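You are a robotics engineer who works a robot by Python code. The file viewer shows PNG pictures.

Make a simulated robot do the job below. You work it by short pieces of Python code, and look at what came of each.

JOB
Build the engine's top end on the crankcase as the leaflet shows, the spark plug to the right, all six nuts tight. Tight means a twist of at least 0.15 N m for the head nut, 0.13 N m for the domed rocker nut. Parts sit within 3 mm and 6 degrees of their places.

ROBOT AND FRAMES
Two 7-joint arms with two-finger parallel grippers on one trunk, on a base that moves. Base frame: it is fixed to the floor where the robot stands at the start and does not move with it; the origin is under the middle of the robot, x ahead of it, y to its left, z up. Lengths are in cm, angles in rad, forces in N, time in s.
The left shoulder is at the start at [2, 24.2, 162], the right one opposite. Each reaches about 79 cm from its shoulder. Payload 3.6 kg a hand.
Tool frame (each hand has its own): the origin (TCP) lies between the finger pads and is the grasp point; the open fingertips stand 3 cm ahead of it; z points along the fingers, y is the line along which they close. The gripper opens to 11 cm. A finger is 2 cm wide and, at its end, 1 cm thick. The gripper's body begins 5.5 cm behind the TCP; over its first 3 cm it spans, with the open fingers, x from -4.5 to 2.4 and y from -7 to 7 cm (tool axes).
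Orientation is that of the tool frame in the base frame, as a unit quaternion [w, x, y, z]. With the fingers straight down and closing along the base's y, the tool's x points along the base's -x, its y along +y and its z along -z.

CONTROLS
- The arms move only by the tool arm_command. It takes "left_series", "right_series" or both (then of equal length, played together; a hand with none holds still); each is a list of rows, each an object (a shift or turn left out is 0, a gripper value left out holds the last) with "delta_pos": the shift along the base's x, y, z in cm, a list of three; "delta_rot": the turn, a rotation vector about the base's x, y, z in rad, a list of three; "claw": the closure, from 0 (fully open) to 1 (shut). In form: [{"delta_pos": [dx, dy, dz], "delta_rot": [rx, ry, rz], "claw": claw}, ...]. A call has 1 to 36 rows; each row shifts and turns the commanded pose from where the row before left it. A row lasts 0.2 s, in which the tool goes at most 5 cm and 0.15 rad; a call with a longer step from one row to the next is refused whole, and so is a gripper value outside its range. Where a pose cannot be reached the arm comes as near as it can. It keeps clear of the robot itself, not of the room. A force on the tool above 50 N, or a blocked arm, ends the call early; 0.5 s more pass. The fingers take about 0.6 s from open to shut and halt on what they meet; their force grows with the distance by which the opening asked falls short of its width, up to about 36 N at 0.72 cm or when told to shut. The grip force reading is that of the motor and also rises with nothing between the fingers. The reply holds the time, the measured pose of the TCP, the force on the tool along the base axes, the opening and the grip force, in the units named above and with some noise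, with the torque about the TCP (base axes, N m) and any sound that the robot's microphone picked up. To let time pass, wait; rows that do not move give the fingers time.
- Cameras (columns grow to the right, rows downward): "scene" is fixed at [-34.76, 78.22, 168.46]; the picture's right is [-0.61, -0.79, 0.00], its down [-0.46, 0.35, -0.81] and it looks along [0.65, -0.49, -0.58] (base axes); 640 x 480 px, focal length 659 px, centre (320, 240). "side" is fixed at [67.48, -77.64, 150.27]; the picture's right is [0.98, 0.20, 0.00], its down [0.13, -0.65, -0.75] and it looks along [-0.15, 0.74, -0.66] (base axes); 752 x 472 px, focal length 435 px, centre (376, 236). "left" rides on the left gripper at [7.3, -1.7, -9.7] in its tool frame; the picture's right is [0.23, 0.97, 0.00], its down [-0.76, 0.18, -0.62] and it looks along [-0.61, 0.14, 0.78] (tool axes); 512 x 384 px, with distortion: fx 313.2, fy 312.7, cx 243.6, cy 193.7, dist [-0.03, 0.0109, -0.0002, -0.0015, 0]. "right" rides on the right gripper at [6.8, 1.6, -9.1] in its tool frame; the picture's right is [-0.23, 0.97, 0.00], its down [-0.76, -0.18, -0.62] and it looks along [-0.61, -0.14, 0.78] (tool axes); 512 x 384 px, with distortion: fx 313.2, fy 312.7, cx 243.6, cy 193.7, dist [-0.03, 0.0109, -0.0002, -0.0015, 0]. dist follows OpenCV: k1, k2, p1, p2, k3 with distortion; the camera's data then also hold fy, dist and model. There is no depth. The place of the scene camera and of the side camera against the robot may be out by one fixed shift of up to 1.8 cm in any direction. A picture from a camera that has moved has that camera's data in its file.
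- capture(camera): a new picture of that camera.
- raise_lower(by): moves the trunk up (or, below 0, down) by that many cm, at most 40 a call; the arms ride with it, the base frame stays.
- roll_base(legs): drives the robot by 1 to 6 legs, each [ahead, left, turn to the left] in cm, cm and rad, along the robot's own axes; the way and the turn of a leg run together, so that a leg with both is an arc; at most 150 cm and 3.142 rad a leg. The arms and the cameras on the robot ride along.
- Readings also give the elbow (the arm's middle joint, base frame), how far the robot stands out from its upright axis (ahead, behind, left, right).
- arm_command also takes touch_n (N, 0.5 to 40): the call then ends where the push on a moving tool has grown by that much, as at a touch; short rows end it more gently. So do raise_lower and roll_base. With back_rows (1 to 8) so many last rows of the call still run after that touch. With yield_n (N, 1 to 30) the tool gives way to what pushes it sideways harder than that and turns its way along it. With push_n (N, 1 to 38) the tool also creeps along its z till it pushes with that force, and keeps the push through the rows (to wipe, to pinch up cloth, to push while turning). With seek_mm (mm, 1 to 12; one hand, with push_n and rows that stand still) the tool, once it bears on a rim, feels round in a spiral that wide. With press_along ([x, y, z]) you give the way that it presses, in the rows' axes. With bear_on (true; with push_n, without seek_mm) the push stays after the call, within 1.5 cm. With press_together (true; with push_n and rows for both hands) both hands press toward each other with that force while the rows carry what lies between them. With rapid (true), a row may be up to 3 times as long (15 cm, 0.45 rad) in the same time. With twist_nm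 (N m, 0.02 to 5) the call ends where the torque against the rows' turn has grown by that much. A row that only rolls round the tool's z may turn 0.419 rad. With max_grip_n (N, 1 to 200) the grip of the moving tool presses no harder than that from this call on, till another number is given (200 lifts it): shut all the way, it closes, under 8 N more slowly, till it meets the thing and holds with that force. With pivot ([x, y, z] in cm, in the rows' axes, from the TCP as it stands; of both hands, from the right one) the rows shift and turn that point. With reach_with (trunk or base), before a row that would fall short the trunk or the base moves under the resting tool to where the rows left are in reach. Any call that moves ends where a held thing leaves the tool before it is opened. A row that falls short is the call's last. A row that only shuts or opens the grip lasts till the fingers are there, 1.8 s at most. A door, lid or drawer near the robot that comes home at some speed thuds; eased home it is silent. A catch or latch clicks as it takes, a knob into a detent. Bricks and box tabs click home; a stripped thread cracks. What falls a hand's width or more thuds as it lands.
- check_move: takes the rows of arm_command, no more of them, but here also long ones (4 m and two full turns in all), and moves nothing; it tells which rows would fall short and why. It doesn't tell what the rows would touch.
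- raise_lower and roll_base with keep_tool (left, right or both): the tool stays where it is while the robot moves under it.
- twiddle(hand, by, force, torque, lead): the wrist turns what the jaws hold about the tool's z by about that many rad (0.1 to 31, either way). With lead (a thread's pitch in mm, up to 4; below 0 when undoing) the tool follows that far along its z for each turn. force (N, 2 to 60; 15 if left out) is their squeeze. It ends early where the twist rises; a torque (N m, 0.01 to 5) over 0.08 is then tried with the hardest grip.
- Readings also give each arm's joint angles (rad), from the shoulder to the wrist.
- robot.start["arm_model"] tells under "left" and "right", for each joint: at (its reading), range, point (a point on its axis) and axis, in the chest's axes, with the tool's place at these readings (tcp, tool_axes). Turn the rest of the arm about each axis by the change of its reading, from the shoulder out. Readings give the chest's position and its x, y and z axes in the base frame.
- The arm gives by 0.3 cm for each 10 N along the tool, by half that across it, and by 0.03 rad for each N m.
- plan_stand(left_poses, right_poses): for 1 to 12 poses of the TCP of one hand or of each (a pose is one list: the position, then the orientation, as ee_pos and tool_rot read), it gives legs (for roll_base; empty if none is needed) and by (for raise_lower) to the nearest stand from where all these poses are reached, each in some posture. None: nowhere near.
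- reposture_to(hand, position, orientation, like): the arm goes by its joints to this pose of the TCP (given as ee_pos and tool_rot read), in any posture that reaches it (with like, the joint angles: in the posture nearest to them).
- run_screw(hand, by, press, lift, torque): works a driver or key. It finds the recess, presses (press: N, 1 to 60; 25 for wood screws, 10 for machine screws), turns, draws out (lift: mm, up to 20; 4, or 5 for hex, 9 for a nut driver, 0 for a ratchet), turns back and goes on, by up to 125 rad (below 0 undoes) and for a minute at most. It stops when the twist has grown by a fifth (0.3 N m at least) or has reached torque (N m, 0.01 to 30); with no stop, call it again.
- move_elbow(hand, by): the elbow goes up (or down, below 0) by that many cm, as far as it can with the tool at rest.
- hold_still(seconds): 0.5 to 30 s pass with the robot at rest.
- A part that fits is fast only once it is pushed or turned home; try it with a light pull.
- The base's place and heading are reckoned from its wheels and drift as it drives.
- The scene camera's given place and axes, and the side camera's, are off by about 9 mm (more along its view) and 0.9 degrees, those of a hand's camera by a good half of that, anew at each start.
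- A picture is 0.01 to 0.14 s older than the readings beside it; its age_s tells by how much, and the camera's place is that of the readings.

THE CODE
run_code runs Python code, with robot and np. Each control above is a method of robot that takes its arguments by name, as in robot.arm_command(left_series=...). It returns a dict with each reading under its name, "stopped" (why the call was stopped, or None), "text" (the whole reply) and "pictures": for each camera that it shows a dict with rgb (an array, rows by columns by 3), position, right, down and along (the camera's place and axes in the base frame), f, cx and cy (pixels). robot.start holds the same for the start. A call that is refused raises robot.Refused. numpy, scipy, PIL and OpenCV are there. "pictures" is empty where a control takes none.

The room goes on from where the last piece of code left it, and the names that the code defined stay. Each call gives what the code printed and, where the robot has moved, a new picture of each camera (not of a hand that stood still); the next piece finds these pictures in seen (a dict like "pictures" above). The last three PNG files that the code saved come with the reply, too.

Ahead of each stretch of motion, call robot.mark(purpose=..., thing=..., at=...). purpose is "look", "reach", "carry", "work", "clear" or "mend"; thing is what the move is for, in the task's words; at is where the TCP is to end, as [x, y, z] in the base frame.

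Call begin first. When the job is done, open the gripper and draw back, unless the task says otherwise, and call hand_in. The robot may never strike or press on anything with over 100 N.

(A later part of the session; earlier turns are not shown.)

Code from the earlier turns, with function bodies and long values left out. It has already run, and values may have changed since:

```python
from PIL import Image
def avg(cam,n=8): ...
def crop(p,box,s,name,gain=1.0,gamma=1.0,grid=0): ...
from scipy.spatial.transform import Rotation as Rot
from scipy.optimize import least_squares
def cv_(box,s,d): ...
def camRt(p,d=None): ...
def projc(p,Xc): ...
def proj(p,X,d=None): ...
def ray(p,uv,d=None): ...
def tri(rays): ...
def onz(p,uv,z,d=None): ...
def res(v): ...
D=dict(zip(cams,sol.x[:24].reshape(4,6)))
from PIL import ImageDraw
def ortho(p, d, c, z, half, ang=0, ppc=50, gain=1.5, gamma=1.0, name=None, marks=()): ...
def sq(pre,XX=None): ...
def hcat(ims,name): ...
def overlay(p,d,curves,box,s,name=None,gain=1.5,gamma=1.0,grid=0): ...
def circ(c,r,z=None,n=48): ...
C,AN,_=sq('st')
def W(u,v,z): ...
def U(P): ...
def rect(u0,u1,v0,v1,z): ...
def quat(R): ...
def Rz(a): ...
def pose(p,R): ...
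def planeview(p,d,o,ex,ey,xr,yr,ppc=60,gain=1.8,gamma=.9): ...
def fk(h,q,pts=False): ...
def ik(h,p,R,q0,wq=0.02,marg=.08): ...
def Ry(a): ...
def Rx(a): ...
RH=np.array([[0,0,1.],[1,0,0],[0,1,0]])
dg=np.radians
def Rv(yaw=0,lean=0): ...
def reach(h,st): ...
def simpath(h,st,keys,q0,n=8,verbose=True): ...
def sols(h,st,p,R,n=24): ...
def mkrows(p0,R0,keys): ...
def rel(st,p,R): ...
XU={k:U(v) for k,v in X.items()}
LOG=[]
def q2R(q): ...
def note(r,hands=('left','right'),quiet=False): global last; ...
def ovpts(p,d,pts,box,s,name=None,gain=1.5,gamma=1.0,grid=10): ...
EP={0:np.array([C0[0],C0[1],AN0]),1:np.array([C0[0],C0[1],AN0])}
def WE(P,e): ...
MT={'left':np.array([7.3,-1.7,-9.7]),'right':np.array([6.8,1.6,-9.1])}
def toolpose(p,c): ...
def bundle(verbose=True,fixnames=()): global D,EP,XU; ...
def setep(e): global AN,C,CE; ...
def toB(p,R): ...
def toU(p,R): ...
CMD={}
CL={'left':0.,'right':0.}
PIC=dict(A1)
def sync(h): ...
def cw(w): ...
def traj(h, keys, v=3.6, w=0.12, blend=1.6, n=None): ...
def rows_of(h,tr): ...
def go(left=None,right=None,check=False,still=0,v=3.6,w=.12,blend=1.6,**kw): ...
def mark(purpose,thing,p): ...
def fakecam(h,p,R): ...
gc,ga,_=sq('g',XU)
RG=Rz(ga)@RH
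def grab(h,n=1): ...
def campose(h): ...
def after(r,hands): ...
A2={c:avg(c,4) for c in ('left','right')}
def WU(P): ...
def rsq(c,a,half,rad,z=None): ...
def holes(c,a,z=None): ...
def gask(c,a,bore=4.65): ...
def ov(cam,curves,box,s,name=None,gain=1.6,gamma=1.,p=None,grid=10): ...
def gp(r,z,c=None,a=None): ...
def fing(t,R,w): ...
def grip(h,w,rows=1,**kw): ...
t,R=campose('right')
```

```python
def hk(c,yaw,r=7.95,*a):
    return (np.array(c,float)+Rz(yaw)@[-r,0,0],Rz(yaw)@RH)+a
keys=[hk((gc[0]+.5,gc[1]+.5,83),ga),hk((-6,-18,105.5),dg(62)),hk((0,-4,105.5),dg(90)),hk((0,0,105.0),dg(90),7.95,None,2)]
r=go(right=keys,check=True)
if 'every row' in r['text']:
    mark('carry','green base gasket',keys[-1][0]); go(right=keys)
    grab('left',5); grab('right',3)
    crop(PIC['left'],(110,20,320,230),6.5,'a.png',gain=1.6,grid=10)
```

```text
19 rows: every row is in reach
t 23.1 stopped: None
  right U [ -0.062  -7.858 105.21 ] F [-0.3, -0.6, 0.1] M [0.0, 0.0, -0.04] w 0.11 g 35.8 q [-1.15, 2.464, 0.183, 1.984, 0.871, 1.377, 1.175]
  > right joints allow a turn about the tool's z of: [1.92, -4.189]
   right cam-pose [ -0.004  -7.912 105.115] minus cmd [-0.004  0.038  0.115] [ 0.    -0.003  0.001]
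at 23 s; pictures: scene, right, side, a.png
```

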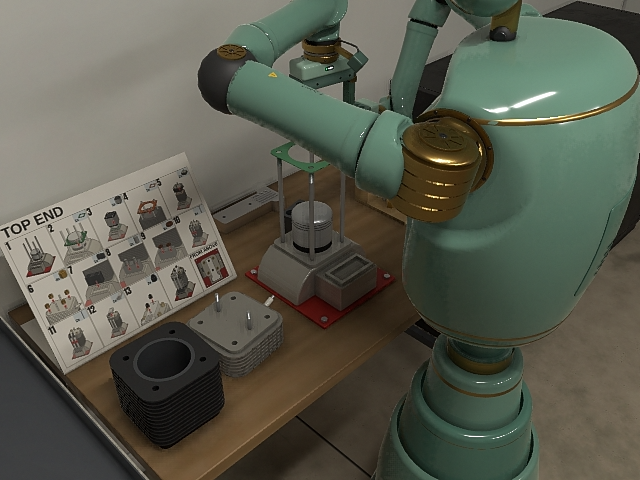

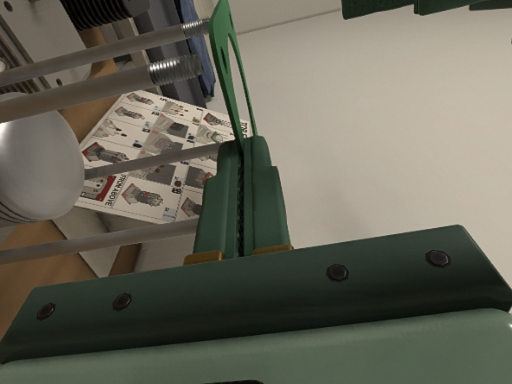

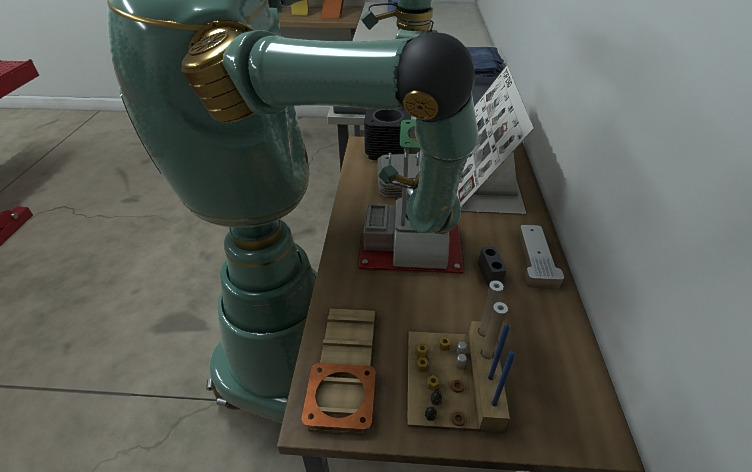

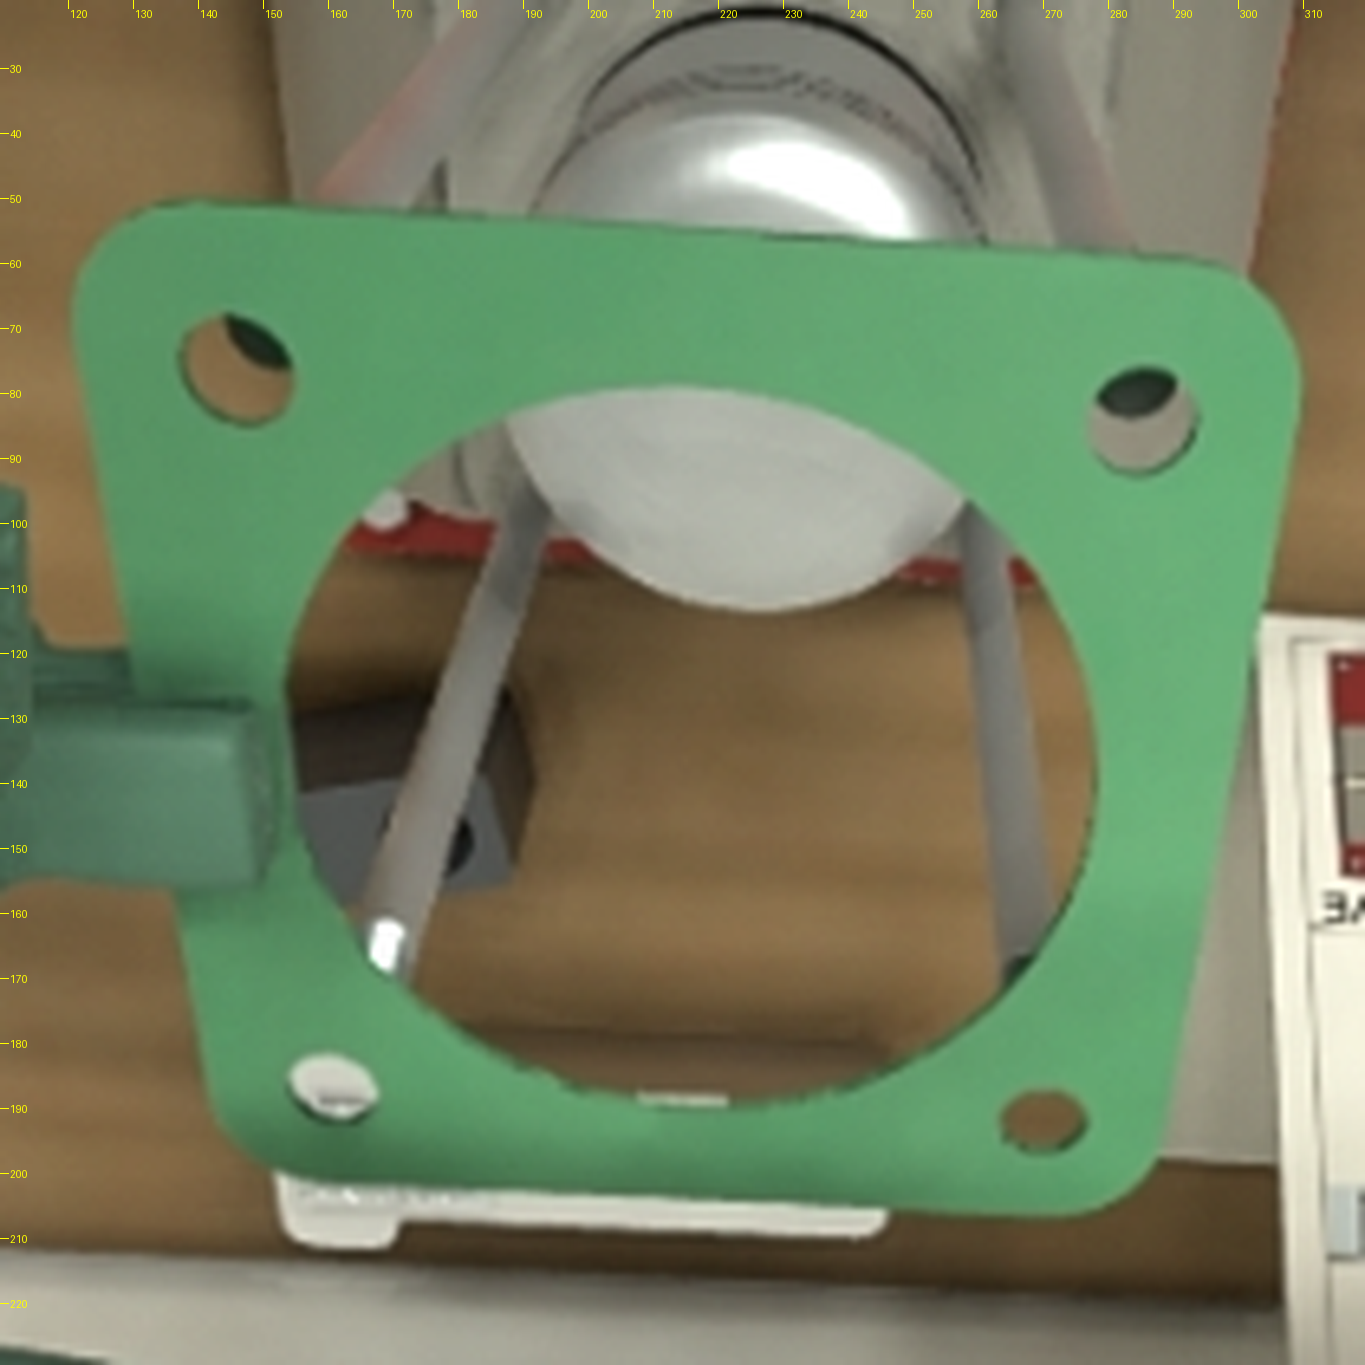

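```python
from scipy.ndimage import map_coordinates,gaussian_filter,gaussian_filter1d
def camU(p,cam,dx=None):
    R,t=camRt(p,D[cam]); e=EP[p.get('ep',CE)] if cam in MT else EP[0]
    R=Rz(-e[2])@R; t=Rz(-e[2])@(t-[e[0],e[1],0])
    if dx is not None: t=t+dx[:3]; R=Rot.from_rotvec(dx[3:]).as_matrix()@R
    return R,t
def pj(p,Rt,P): return projc(p,(np.asarray(P,float)-Rt[1])@Rt[0])
def e_circ(c,r,R=np.eye(3),a0=0,a1=360,n=24):
    t=np.radians(np.linspace(a0,a1,n,endpoint=(a1-a0)<360)); 
    return np.array(c)+np.c_[r*np.cos(t),r*np.sin(t),0*t]@R.T, np.c_[-np.sin(t),np.cos(t),0*t]@R.T
def e_line(a,b,n=10):
    a,b=np.array(a,float),np.array(b,float); s=np.linspace(0,1,n)[:,None]; return a+(b-a)*s,np.repeat([(b-a)/np.linalg.norm(b-a)],n,0)
def e_cyl(a,b,r,eye,n=10,sides=(1,-1)):
    a,b=np.array(a,float),np.array(b,float); ax=(b-a)/np.linalg.norm(b-a); v=eye-a; v=v-ax*(v@ax); d=np.linalg.norm(v); v/=d; s=np.cross(ax,v)
    return [e_line(a+o,b+o,n) for o in [r*(sg*s*np.sqrt(1-(r/d)**2)+v*r/d) for sg in sides]]
def cat(es): return np.concatenate([e[0] for e in es]),np.concatenate([e[1] for e in es])
def edgefit(views,x0,sig,rads=(5,3,2,1.5),minG=3,show=None,sm=.7,x00=None):
    # views: list of (picture, fn); fn(x)->(Rt,points,tangents)
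    x=np.array(x0,float); xp=x.copy() if x00 is None else np.array(x00,float); sig=np.array(sig,float)
    ims=[gaussian_filter(p['rgb'].astype(float),(sm,sm,0)) for p,f in views]
    for rad in rads:
        ob=[]
        for (p,f),im in zip(views,ims):
            Rt,P,T=f(x); u=pj(p,Rt,P); tt=pj(p,Rt,P+.01*T)-u; tt/=np.linalg.norm(tt,axis=1)[:,None]; nn=np.c_[-tt[:,1],tt[:,0]]
            s=np.arange(-rad-.5,rad+.51,.25); q=u[:,None]+s[None,:,None]*nn[:,None]
            pr=np.stack([map_coordinates(im[...,k],[q[...,1],q[...,0]],order=3,mode='nearest') for k in range(3)],-1)
            g=np.linalg.norm(np.gradient(pr,.25,axis=1),axis=2); j=np.argmax(g[:,1:-1],1)+1; i=np.arange(len(j))
            a,b,c=g[i,j-1],g[i,j],g[i,j+1]; ok=(b>=a)&(b>=c)&(b>minG)&(u[:,0]>2)&(u[:,1]>2)&(u[:,0]<im.shape[1]-3)&(u[:,1]<im.shape[0]-3)
            off=s[j]+.25*np.clip(.5*(a-c)/np.minimum(a-2*b+c,-1e-9),-1,1); ob.append((u+off[:,None]*nn,nn,ok))
        def res(x):
            r=[]
            for (p,f),(m,nn,ok) in zip(views,ob):
                Rt,P,T=f(x); r.append(np.sum((pj(p,Rt,P)-m)*nn,1)[ok]/.4)
            return np.concatenate(r+[(x-xp)/sig])
        s_=least_squares(res,x,loss='soft_l1',x_scale=sig); x=s_.x
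    r=s_.fun[:-len(x)]*.4; sd=np.sqrt(np.diag(np.linalg.inv(s_.jac.T@s_.jac)))
    print('fit: n %d med|r| %.2f px'%(len(r),np.median(abs(r))))
    if show:
        out=[]
        for (p,f),(m,nn,ok),(box,sc) in zip(views,ob,show):
            im=crop(p,box,sc,None,1.6,.9,10); dr=ImageDraw.Draw(im); Rt,P,T=f(x)
            for a,k in zip((pj(p,Rt,P)+.5-box[:2])*sc,ok): dr.ellipse([a[0]-1.5,a[1]-1.5,a[0]+1.5,a[1]+1.5],fill=(255,0,255) if k else (0,0,255))
            out.append(im)
        hcat(out,'a.png')
    return x,sd
SG=[(1,1),(1,-1),(-1,-1),(-1,1)]
def gask_edges(c,R,bore,rh=.55):
    es=[e_circ(c+R@[4.59*a,4.59*b,0],rh,R,n=16) for a,b in SG]+[e_circ(c,bore,R,n=40)]
    es+=[e_line(c+R@[6.25,-4,0],c+R@[6.25,4,0]),e_line(c+R@[-4,6.25,0],c+R@[4,6.25,0])]
    return es
# first the studs in the picture from before the gasket came
p=A2['left']
def f(x):
    Rt=camU(p,'left',x[:6]); es=[]
    for a,b in SG:
        es+=e_cyl([4.59*a,4.59*b,94],[4.59*a,4.59*b,101.5],x[6],Rt[1])+[e_circ([4.59*a,4.59*b,103.72],x[7],a0=-100,a1=100,n=10)]
    es+=[e_circ(XU[k],.55,n=12) for k in ('hFL','hFR')]
    return (Rt,)+cat(es)
x,sd=edgefit([(p,f)],[0]*6+[.45,.48],[.1]*3+[.003]*3+[.05,.05],show=[((130,0,300,200),5)]); print(x,sd)
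Image.open('a.png').save('b.png'); RS=x[6]
p=PIC['left']
def f(x):
    Rt=camU(p,'left',x[:6]); es=[]
    for (a,b),(z0,z1) in zip(SG,[(89,100.5),(89,100.5),(91,99),(91,99)]): es+=e_cyl([4.59*a,4.59*b,z0],[4.59*a,4.59*b,z1],RS,Rt[1])
    es+=[e_circ([-4.59,-4.59,103.72],.46,a0=-70,a1=0,n=6),e_circ([-4.59,4.59,103.72],.46,a0=-40,a1=50,n=6)]
    es+=gask_edges(x[6:9],Rot.from_rotvec(x[9:12]).as_matrix(),x[12],x[13])
    return (Rt,)+cat(es)
x,sd=edgefit([(p,f)],[0]*6+[0,0,105.2,0,0,0,4.65,.55],[.1]*3+[.003]*3+[.5,.5,.3,.02,.02,.03,.05,.05],show=[((110,0,320,220),5.5)]); print(x,'\n',sd)
```

```text
fit: n 139 med|r| 0.17 px
[ 0.126 -0.056  0.04   0.001  0.005 -0.     0.48   0.499] [0.037 0.023 0.032 0.001 0.001 0.001 0.005 0.011]
fit: n 205 med|r| 0.22 px
[  0.032   0.01   -0.006   0.001  -0.002  -0.002   0.078  -0.057 104.935   0.011  -0.001   0.003   4.684   0.545] 
 [0.059 0.04  0.037 0.001 0.002 0.001 0.025 0.014 0.059 0.004 0.004 0.002 0.008 0.006]
at 23 s; pictures: b.png, a.png
```

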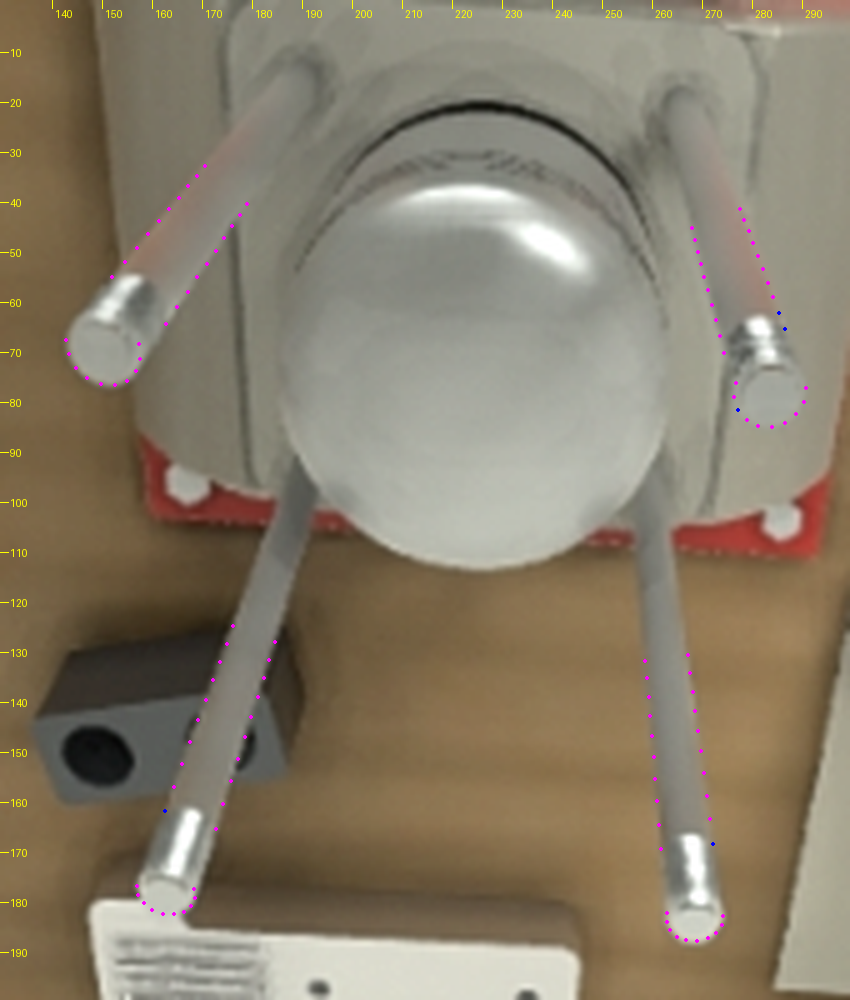

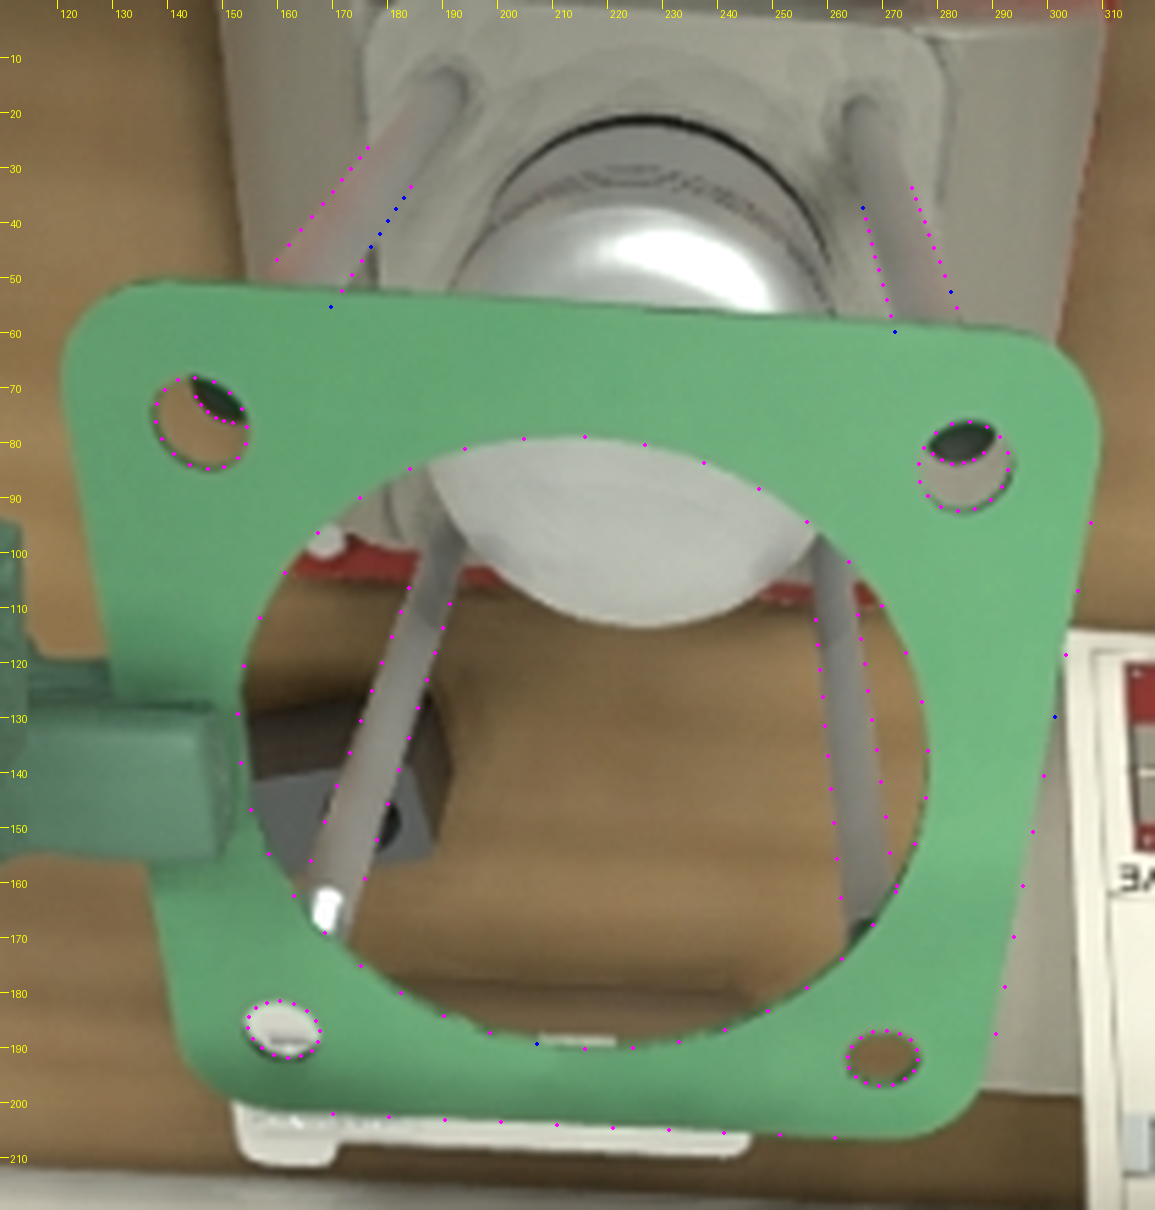

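```python
def shift(h,d,yaw=0,about=None,rot=None):
    p,R=CMD[h]; Q=Rz(yaw) if rot is None else Rot.from_rotvec(rot).as_matrix()
    about=p if about is None else np.array(about,float)
    return (about+Q@(p-about)+np.array(d,float),Q@R)
go(right=[shift('right',[0,0,-21])],check=True)
go(right=[shift('right',[-.09,.06,-.8],yaw=-.003,about=[0,0,105])],v=.5,blend=1);
def fitg(z,bore,show=True,zs=[(89,100.5),(89,100.5),(91,99),(91,99)]):
    p=grab('left',5)
    def f(x):
        Rt=camU(p,'left',x[:6]); es=[]
        for (a,b),(z0,z1) in zip(SG,zs): es+=e_cyl([4.59*a,4.59*b,z0],[4.59*a,4.59*b,z1],RS,Rt[1])
        es+=[e_circ([-4.59,-4.59,103.72],.49,a0=-70,a1=0,n=6),e_circ([-4.59,4.59,103.72],.49,a0=-40,a1=50,n=6)]
        es+=gask_edges(x[6:9],Rot.from_rotvec(x[9:12]).as_matrix(),x[12],x[13])
        return (Rt,)+cat(es)
    x,sd=edgefit([(p,f)],[0]*6+[0,0,z,0,0,0,bore,.55],[.1]*3+[.003]*3+[.5,.5,.3,.02,.02,.03,.05,.05],rads=(3,2,1.5,1.2),show=[((110,20,320,220),6)]); print(x[6:],'\n',sd[6:]); return x
x=fitg(104.15,4.68)
grab('right',3); crop(PIC['right'],(130,0,290,180),7,'b.png',gain=1.8,grid=10)
```

```text
8 rows: right hand would fall short: row 1, 2, 3, 4, 5, 6, 7, 8 (row 1: joint 1, 2 at its end (1 is at the shoulder); short by 0.5 cm and 0.0 rad; another posture of the arm reaches the last pose; with reach_with the robot looks for a place from which the rows are in reach)
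t 24.1 stopped: None
  right U [ -0.143  -7.938 104.56 ] F [-0.6, -0.5, 0.0] M [-0.01, 0.01, 0.0] w 0.11 g 36.2 q [-1.15, 2.553, 0.112, 1.981, 0.902, 1.497, 1.089]
  > right hand out of reach, approached as far as the arm can: row 3 (row 3: joint 1, 2 at its end (1 is at the shoulder); short by 0.3 cm and 0.0 rad)
  > right joints allow a turn about the tool's z of: [1.92, -4.014]
   right cam-pose [ -0.031  -7.934 104.421] minus cmd [ 0.082 -0.045  0.221] [-0.001 -0.002 -0.004]
fit: n 197 med|r| 0.20 px
[  0.043  -0.115 104.44    0.015   0.002  -0.002   4.671   0.54 ] 
 [0.025 0.014 0.061 0.004 0.004 0.002 0.008 0.007]
at 24 s; pictures: scene, right, side, a.png, b.png
```

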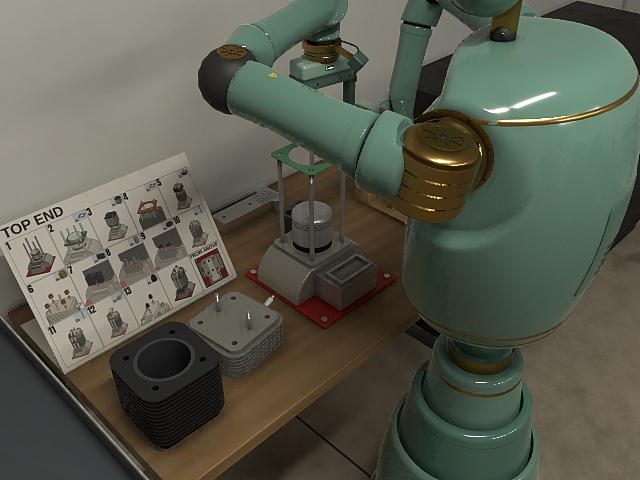

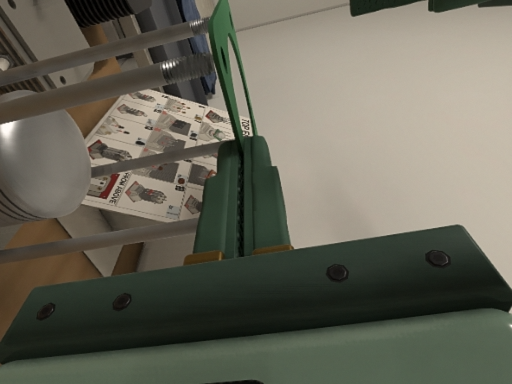

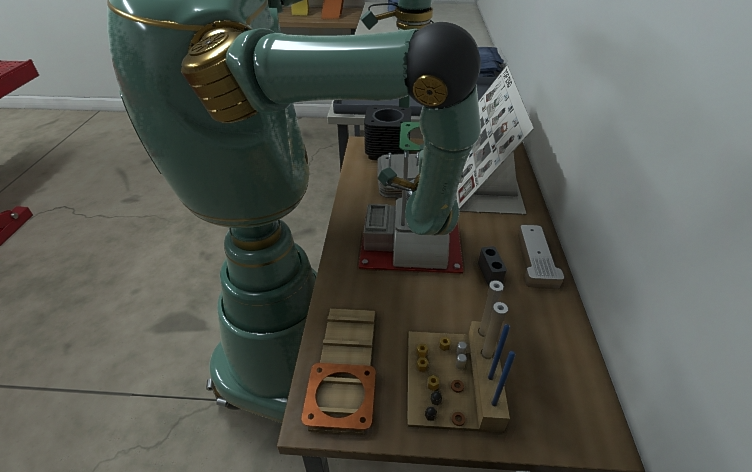

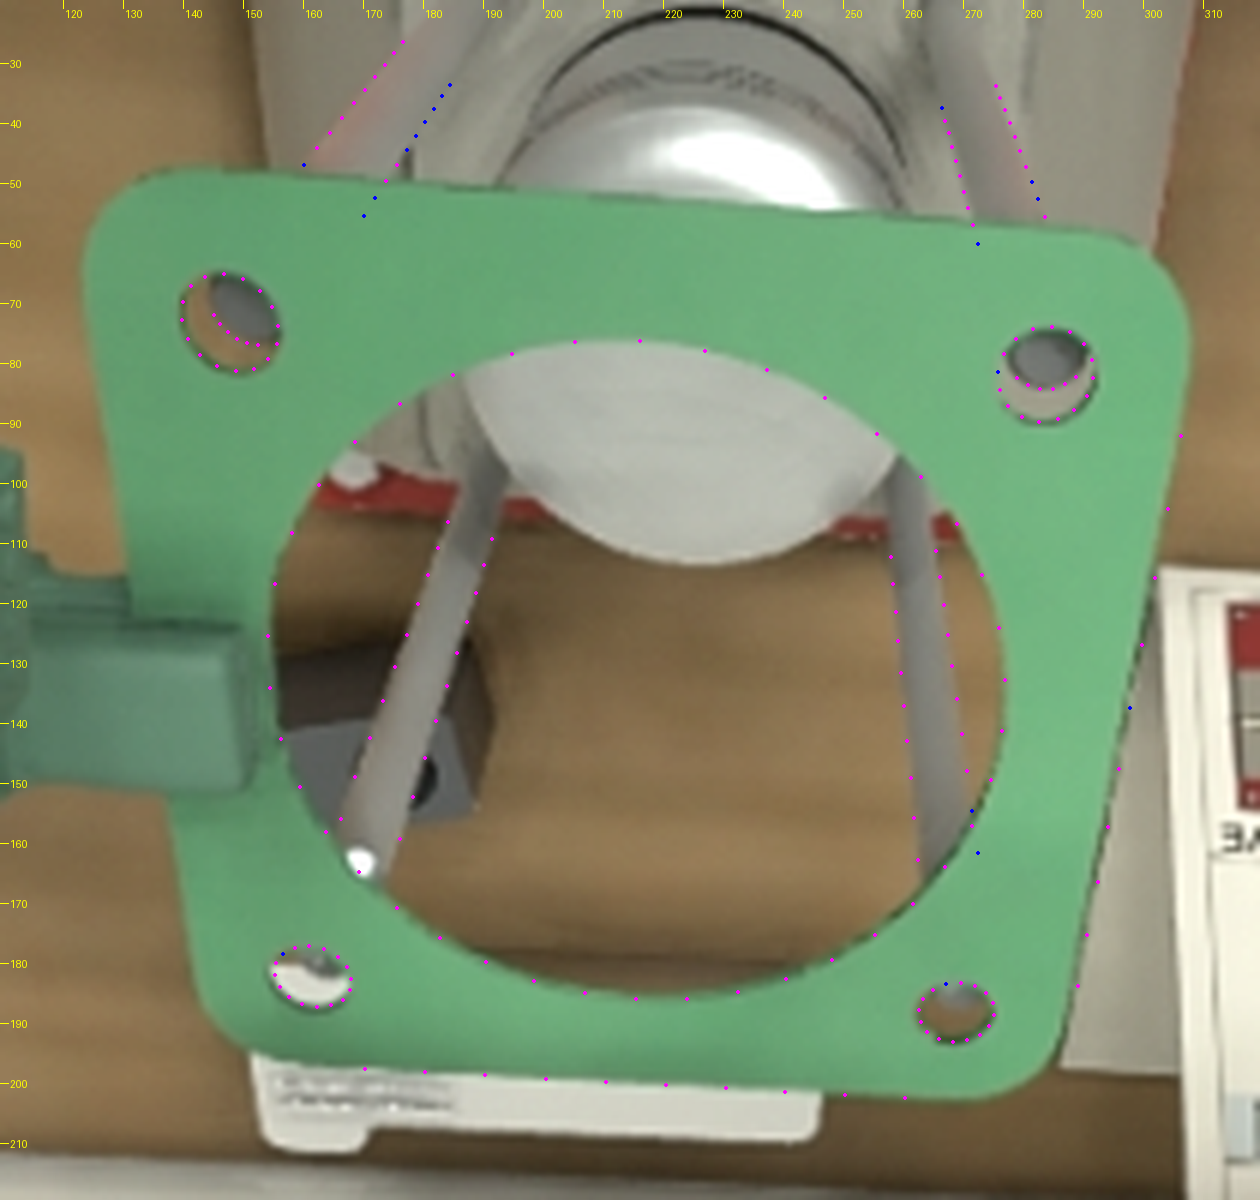

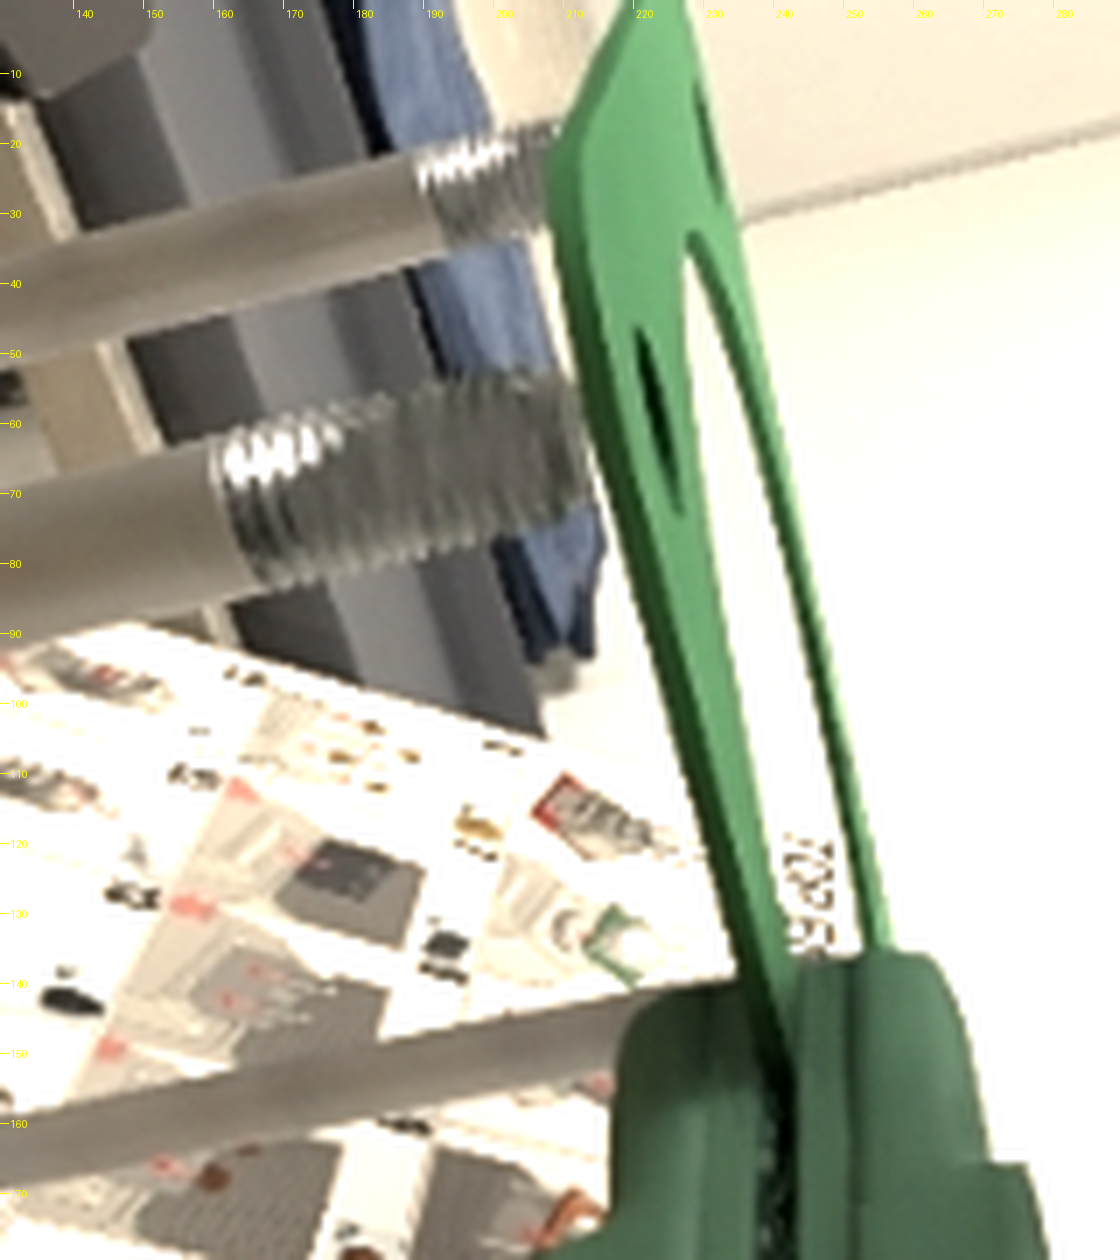

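```python
def chest():
    for r in LOG[::-1]:
        if 'chest position' in r: return np.array(r['chest position']),np.array(r['chest axes']).T
def qnow(h):
    for r in LOG[::-1]:
        if h+'_joint angles' in r: return np.array(r[h+'_joint angles'])
def fkU(h,q):
    t,Rc=chest(); p,R,P=fk(h,q,True); return U(t+Rc@p),Rz(-AN)@Rc@R,np.array([U(t+Rc@a) for a in P])
def ikU(h,p,R,q0,**k):
    t,Rc=chest(); pb,Rb=toB(p,R); return ik(h,Rc.T@(pb-t),Rc.T@Rb,np.array(q0,float),**k)
q=qnow('right'); print(fkU('right',q)[0],fkU('right',q)[2][[1,3,5]])
def sweep(h,qa,qb,held=None,n=8):
    for s in np.linspace(0,1,n+1):
        p,R,P=fkU(h,qa+(qb-qa)*s); print('  %.2f tcp'%s,np.round(p,1),'z',np.round(R[:,2],2),'held',np.round(p+R@held,1) if held is not None else '','el',np.round(P[3]),'wr',np.round(P[5]))
for ca,cb in [((0,-14,110),(0,-14,110)),((-2,-16,108),(0,-6,108))]:
    qa,e=ikU('right',*hk(ca,dg(90)),q,marg=0.01); print(qa,e)
    for like in ([1.2,1.1,-1.8,1.9,.2,.8,2.0],[.6,1.1,-1.1,1.9,-.4,.8,2.5]):
        qb,e=ikU('right',*hk(cb,dg(90)),like); print(' ->',qb,e); sweep('right',qa,qb,[0,0,7.95],6)
```

```text
[ -0.193  -7.802 104.629] [[-31.163 -25.202 126.479]
 [ -1.971 -34.971 132.344]
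 [ -0.329 -26.801 104.617]]
[-0.8    2.361 -0.322  1.948  0.45   1.774  1.198] 1.985502794295338e-05
 -> [ 1.26   1.572 -1.739  1.948 -0.143  1.145  2.185] 2.0321817020127064e-05
  0.00 tcp [  0.  -21.9 110. ] z [ 0.  1. -0.] held [  0. -14. 110.] el [ -7. -42. 138.] wr [  0. -41. 110.]
  0.17 tcp [  0.2 -27.7 112.9] z [ 0.09  0.99 -0.07] held [  1.  -19.8 112.4] el [-14. -47. 141.] wr [ -1. -47. 114.]
  0.33 tcp [ -0.7 -31.5 113.7] z [ 0.17  0.98 -0.07] held [  0.7 -23.7 113.2] el [-19. -51. 140.] wr [ -4. -50. 115.]
  0.50 tcp [ -1.6 -32.6 112.8] z [ 0.21  0.98 -0.04] held [  0.1 -24.8 112.5] el [-23. -54. 136.] wr [ -6. -51. 114.]
  0.67 tcp [ -1.8 -30.8 111.2] z [0.19 0.98 0.01] held [ -0.2 -23.  111.3] el [-25. -55. 132.] wr [ -5. -49. 111.]
  0.83 tcp [ -1.1 -26.9 110.1] z [0.11 0.99 0.03] held [ -0.2 -19.  110.3] el [-24. -56. 127.] wr [ -3. -46. 110.]
  1.00 tcp [  0.  -21.9 110. ] z [ 0.  1. -0.] held [  0. -14. 110.] el [-21. -55. 125.] wr [  0. -41. 110.]
 -> [ 0.611  1.572 -1.091  1.948 -0.142  1.145  2.185] 2.3176708170615553e-05
  0.00 tcp [  0.  -21.9 110. ] z [ 0.  1. -0.] held [  0. -14. 110.] el [ -7. -42. 138.] wr [  0. -41. 110.]
  0.17 tcp [ -0.1 -25.6 111.9] z [ 0.03  1.   -0.04] held [  0.2 -17.7 111.6] el [-12. -46. 139.] wr [ -1. -45. 113.]
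  0.33 tcp [ -0.7 -28.  112.5] z [ 0.07  1.   -0.05] held [ -0.2 -20.1 112.1] el [-16. -50. 139.] wr [ -2. -47. 113.]
  0.50 tcp [ -1.3 -28.9 112.1] z [ 0.09  1.   -0.04] held [ -0.6 -21.  111.8] el [-20. -53. 136.] wr [ -3. -48. 113.]
  0.67 tcp [ -1.4 -28.1 111.2] z [ 0.08  1.   -0.03] held [ -0.7 -20.2 111. ] el [-22. -54. 133.] wr [ -3. -47. 112.]
  0.83 tcp [ -0.9 -25.7 110.3] z [ 0.05  1.   -0.01] held [ -0.5 -17.8 110.3] el [-22. -55. 129.] wr [ -2. -45. 110.]
  1.00 tcp [  0.  -21.9 110. ] z [ 0.  1. -0.] held [  0. -14. 110.] el [-21. -55. 125.] wr [  0. -41. 110.]
[-0.842  2.304 -0.358  1.939  0.38   1.796  1.131] 2.170980139093853e-05
 -> [ 1.285  1.383 -1.806  2.014  0.057  0.866  2.126] 1.2758660914793455e-05
  0.00 tcp [ -2.  -23.9 108. ] z [ 0.  1. -0.] held [ -2. -16. 108.] el [ -8. -44. 136.] wr [ -2. -43. 108.]
  0.17 tcp [ -1.7 -29.  109.9] z [ 0.12  0.99 -0.07] held [ -0.8 -21.1 109.4] el [-14. -49. 138.] wr [ -4. -48. 111.]
  0.33 tcp [ -2.3 -31.3 109.8] z [ 0.22  0.97 -0.06] held [ -0.6 -23.6 109.3] el [-19. -52. 137.] wr [ -6. -50. 111.]
  0.50 tcp [ -2.4 -30.4 108.4] z [ 0.26  0.97 -0.02] held [ -0.4 -22.7 108.2] el [-23. -55. 133.] wr [ -7. -49. 109.]
  0.67 tcp [ -1.8 -26.3 107.1] z [0.22 0.97 0.03] held [ -0.  -18.6 107.3] el [-23. -55. 128.] wr [ -6. -45. 106.]
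  0.83 tcp [ -0.8 -20.3 106.9] z [0.13 0.99 0.05] held [  0.2 -12.5 107.3] el [-20. -54. 124.] wr [ -3. -39. 106.]
  1.00 tcp [  0.  -13.9 108. ] z [ 0.  1. -0.] held [  0.  -6. 108.] el [-16. -52. 123.] wr [  0. -33. 108.]
 -> [ 0.551  1.355 -0.981  2.014 -0.196  0.838  2.367] 1.7160116778657282e-05
  0.00 tcp [ -2.  -23.9 108. ] z [ 0.  1. -0.] held [ -2. -16. 108.] el [ -8. -44. 136.] wr [ -2. -43. 108.]
  0.17 tcp [ -2.7 -26.5 109. ] z [ 0.02  1.   -0.04] held [ -2.5 -18.6 108.6] el [-12. -48. 137.] wr [ -3. -45. 110.]
  0.33 tcp [ -3.3 -27.5 108.7] z [ 0.04  1.   -0.06] held [ -3.  -19.5 108.2] el [-17. -51. 135.] wr [ -4. -46. 110.]
  0.50 tcp [ -3.5 -26.6 107.7] z [ 0.05  1.   -0.05] held [ -3.1 -18.7 107.3] el [-20. -54. 132.] wr [ -4. -46. 109.]
  0.67 tcp [ -2.9 -23.9 106.8] z [ 0.05  1.   -0.04] held [ -2.5 -16.  106.5] el [-21. -55. 128.] wr [ -4. -43. 108.]
  0.83 tcp [ -1.6 -19.6 106.7] z [ 0.03  1.   -0.02] held [ -1.3 -11.6 106.6] el [-20. -54. 123.] wr [ -2. -39. 107.]
  1.00 tcp [  0.  -13.9 108. ] z [ 0.  1. -0.] held [  0.  -6. 108.] el [-18. -53. 119.] wr [  0. -33. 108.]
at 24 s; pictures: none, as the robot has not moved
```

```python
qa,e=ikU('right',*hk((0,-1,107.5),dg(90)),q,marg=0.01); print(qa,e)
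for like in ([.55,1.1,-1.0,1.9,-.4,.8,2.5],[.9,1.1,-1.4,1.9,-.1,.8,2.3]):
    qb,e=ikU('right',*hk((0,0,107),dg(90)),like); print(' ->',qb,e); sweep('right',qa,qb,[0,0,14.2],10)
```

```text
[-1.029  2.536  0.046  2.034  0.869  1.504  1.141] 4.541262885005054e-06
 -> [ 0.566  1.168 -0.959  2.025 -0.341  0.647  2.57 ] 1.0367114385729571e-05
  0.00 tcp [  0.   -8.9 107.5] z [ 0.  1. -0.] held [  0.    5.3 107.5] el [ -3. -36. 135.] wr [  0. -28. 108.]
  0.10 tcp [  1.3 -13.5 109.3] z [ 0.02  1.   -0.05] held [  1.6   0.7 108.6] el [ -6. -40. 137.] wr [  1. -32. 110.]
  0.20 tcp [  1.7 -17.5 110.5] z [ 0.05  0.99 -0.09] held [  2.4  -3.4 109.2] el [ -9. -45. 138.] wr [  1. -36. 112.]
  0.30 tcp [  1.4 -20.7 110.8] z [ 0.09  0.99 -0.11] held [  2.7  -6.6 109.2] el [-13. -48. 138.] wr [ -0. -39. 113.]
  0.40 tcp [  0.9 -22.7 110.4] z [ 0.12  0.99 -0.12] held [  2.6  -8.7 108.7] el [-16. -51. 136.] wr [ -1. -41. 113.]
  0.50 tcp [  0.3 -23.5 109.4] z [ 0.14  0.98 -0.11] held [  2.3  -9.5 107.8] el [-19. -53. 133.] wr [ -2. -42. 112.]
  0.60 tcp [ -0.1 -22.8 108.1] z [ 0.14  0.99 -0.1 ] held [  1.9  -8.8 106.8] el [-20. -54. 129.] wr [ -3. -41. 110.]
  0.70 tcp [ -0.2 -20.7 106.9] z [ 0.13  0.99 -0.07] held [  1.6  -6.6 105.9] el [-21. -55. 125.] wr [ -3. -39. 108.]
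  0.80 tcp [ -0.1 -17.4 106.2] z [ 0.1   0.99 -0.05] held [  1.3  -3.3 105.5] el [-20. -54. 121.] wr [ -2. -36. 107.]
  0.90 tcp [  0.  -13.  106.2] z [ 0.06  1.   -0.02] held [  0.8   1.2 105.9] el [-19. -52. 117.] wr [ -1. -32. 107.]
  1.00 tcp [  0.   -7.9 107. ] z [ 0.  1. -0.] held [  0.    6.3 107. ] el [-16. -50. 114.] wr [  0. -27. 107.]
 -> [ 0.896  1.221 -1.36   2.025 -0.033  0.643  2.302] 1.084274759000384e-05
  0.00 tcp [  0.   -8.9 107.5] z [ 0.  1. -0.] held [  0.    5.3 107.5] el [ -3. -36. 135.] wr [  0. -28. 108.]
  0.10 tcp [  2.2 -14.4 109.6] z [ 0.06  1.   -0.07] held [  3.1  -0.2 108.6] el [ -6. -40. 138.] wr [  1. -33. 111.]
  0.20 tcp [  3.1 -19.2 111. ] z [ 0.14  0.98 -0.11] held [  5.1  -5.3 109.4] el [-10. -45. 139.] wr [  0. -38. 113.]
  0.30 tcp [  3.2 -23.1 111.5] z [ 0.21  0.97 -0.13] held [  6.1  -9.3 109.7] el [-14. -48. 139.] wr [ -1. -41. 114.]
  0.40 tcp [  2.7 -25.4 111.1] z [ 0.26  0.96 -0.12] held [  6.4 -11.8 109.4] el [-17. -51. 137.] wr [ -2. -44. 113.]
  0.50 tcp [  2.1 -26.1 110. ] z [ 0.29  0.95 -0.1 ] held [  6.2 -12.6 108.6] el [-20. -54. 134.] wr [ -3. -44. 112.]
  0.60 tcp [  1.6 -25.1 108.6] z [ 0.29  0.96 -0.07] held [  5.7 -11.5 107.7] el [-21. -55. 130.] wr [ -4. -43. 110.]
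  0.70 tcp [  1.3 -22.3 107.3] z [ 0.25  0.97 -0.03] held [  4.9  -8.6 106.8] el [-21. -55. 126.] wr [ -3. -41. 108.]
  0.80 tcp [  1.1 -18.2 106.5] z [ 0.19  0.98 -0.  ] held [  3.8  -4.3 106.5] el [-20. -54. 122.] wr [ -3. -37. 107.]
  0.90 tcp [  0.7 -13.3 106.5] z [0.1  0.99 0.01] held [  2.2   0.8 106.6] el [-17. -52. 119.] wr [ -1. -32. 106.]
  1.00 tcp [  0.   -7.9 107. ] z [ 0.  1. -0.] held [  0.    6.3 107. ] el [-14. -50. 118.] wr [  0. -27. 107.]
at 24 s; pictures: none, as the robot has not moved
```

```python
mark('mend','green base gasket',hk((0,0,108),dg(90))[0])
sync('right')
go(right=[hk((0,-1,108.3),dg(90))],v=3)
def repost(h,p,R,like):
    pb,Rb=toB(p,R); r=robot.reposture_to(hand=h,position=[float(x) for x in pb],orientation=[float(x) for x in quat(Rb)],like=[float(x) for x in like])
    CMD[h]=(np.array(p,float),R); return after(r,[h])
qb,e=ikU('right',*hk((0,0,108),dg(90)),[.55,1.1,-1.0,1.9,-.4,.8,2.5])
repost('right',*hk((0,0,108),dg(90)),qb)
go(right=[shift('right',[0,0,-24])],check=True);
```

```text
t 25.1 stopped: None
  right U [ -0.232  -8.985 108.45 ] F [0.1, 0.3, 0.2] M [-0.03, -0.01, -0.02] w 0.11 g 36.4 q [-1.016, 2.44, 0.11, 2.053, 0.855, 1.372, 1.225]
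  > right joints allow a turn about the tool's z of: [1.745, -4.538]
   right cam-pose [ -0.037  -9.086 108.395] minus cmd [-0.037 -0.136  0.095] [-0.004 -0.001  0.001]
t 28.1 stopped: None
  right U [ -0.041  -8.002 107.94 ] F [-0.3, 0.1, -0.1] M [-0.01, -0.01, -0.02] w 0.11 g 36.0 q [0.567, 1.175, -0.946, 2.04, -0.349, 0.637, 2.599]
   right cam-pose [  0.021  -8.113 107.88 ] minus cmd [ 0.021 -0.163 -0.12 ] [-0.001 -0.002 -0.001]
8 rows: every row is in reach
at 28 s; pictures: scene, right, side
```

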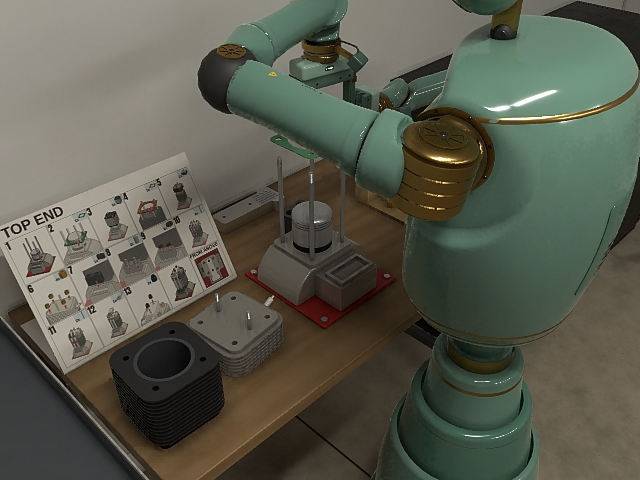

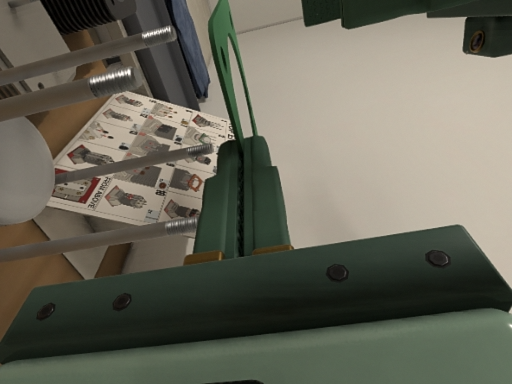

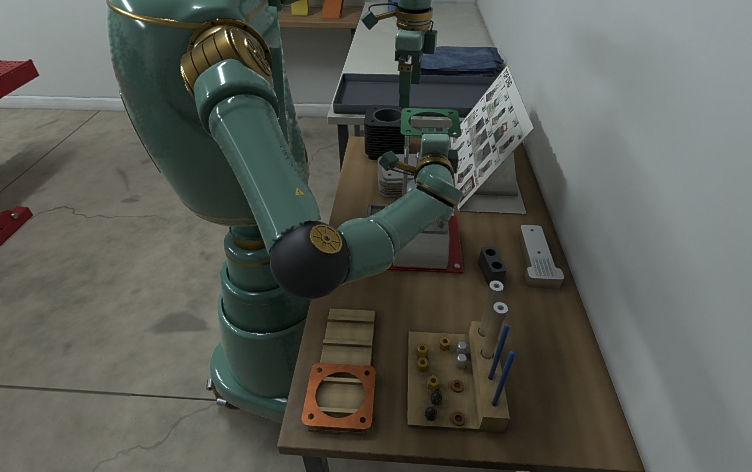

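```python
mark('carry','green base gasket',hk((0,0,84),dg(90))[0])
go(right=[hk((-.08,.12,104.25),dg(90)-.002)],v=1.5)
x=fitg(104.2,4.68)
```

```text
t 29.3 stopped: None
  right U [ -0.111  -7.771 104.12 ] F [-0.5, 0.0, 0.4] M [-0.02, -0.01, -0.03] w 0.11 g 35.8 q [0.51, 1.114, -0.962, 1.955, -0.363, 0.686, 2.496]
  > right joints allow a turn about the tool's z of: [1.396, -5.934]
   right cam-pose [  0.001  -7.89  104.11 ] minus cmd [ 0.097 -0.06  -0.14 ] [0.    0.002 0.   ]
fit: n 198 med|r| 0.19 px
[  0.035  -0.029 103.962   0.001  -0.002  -0.002   4.654   0.387] 
 [0.024 0.017 0.065 0.004 0.004 0.002 0.009 0.005]
at 29 s; pictures: scene, right, side, a.png
```

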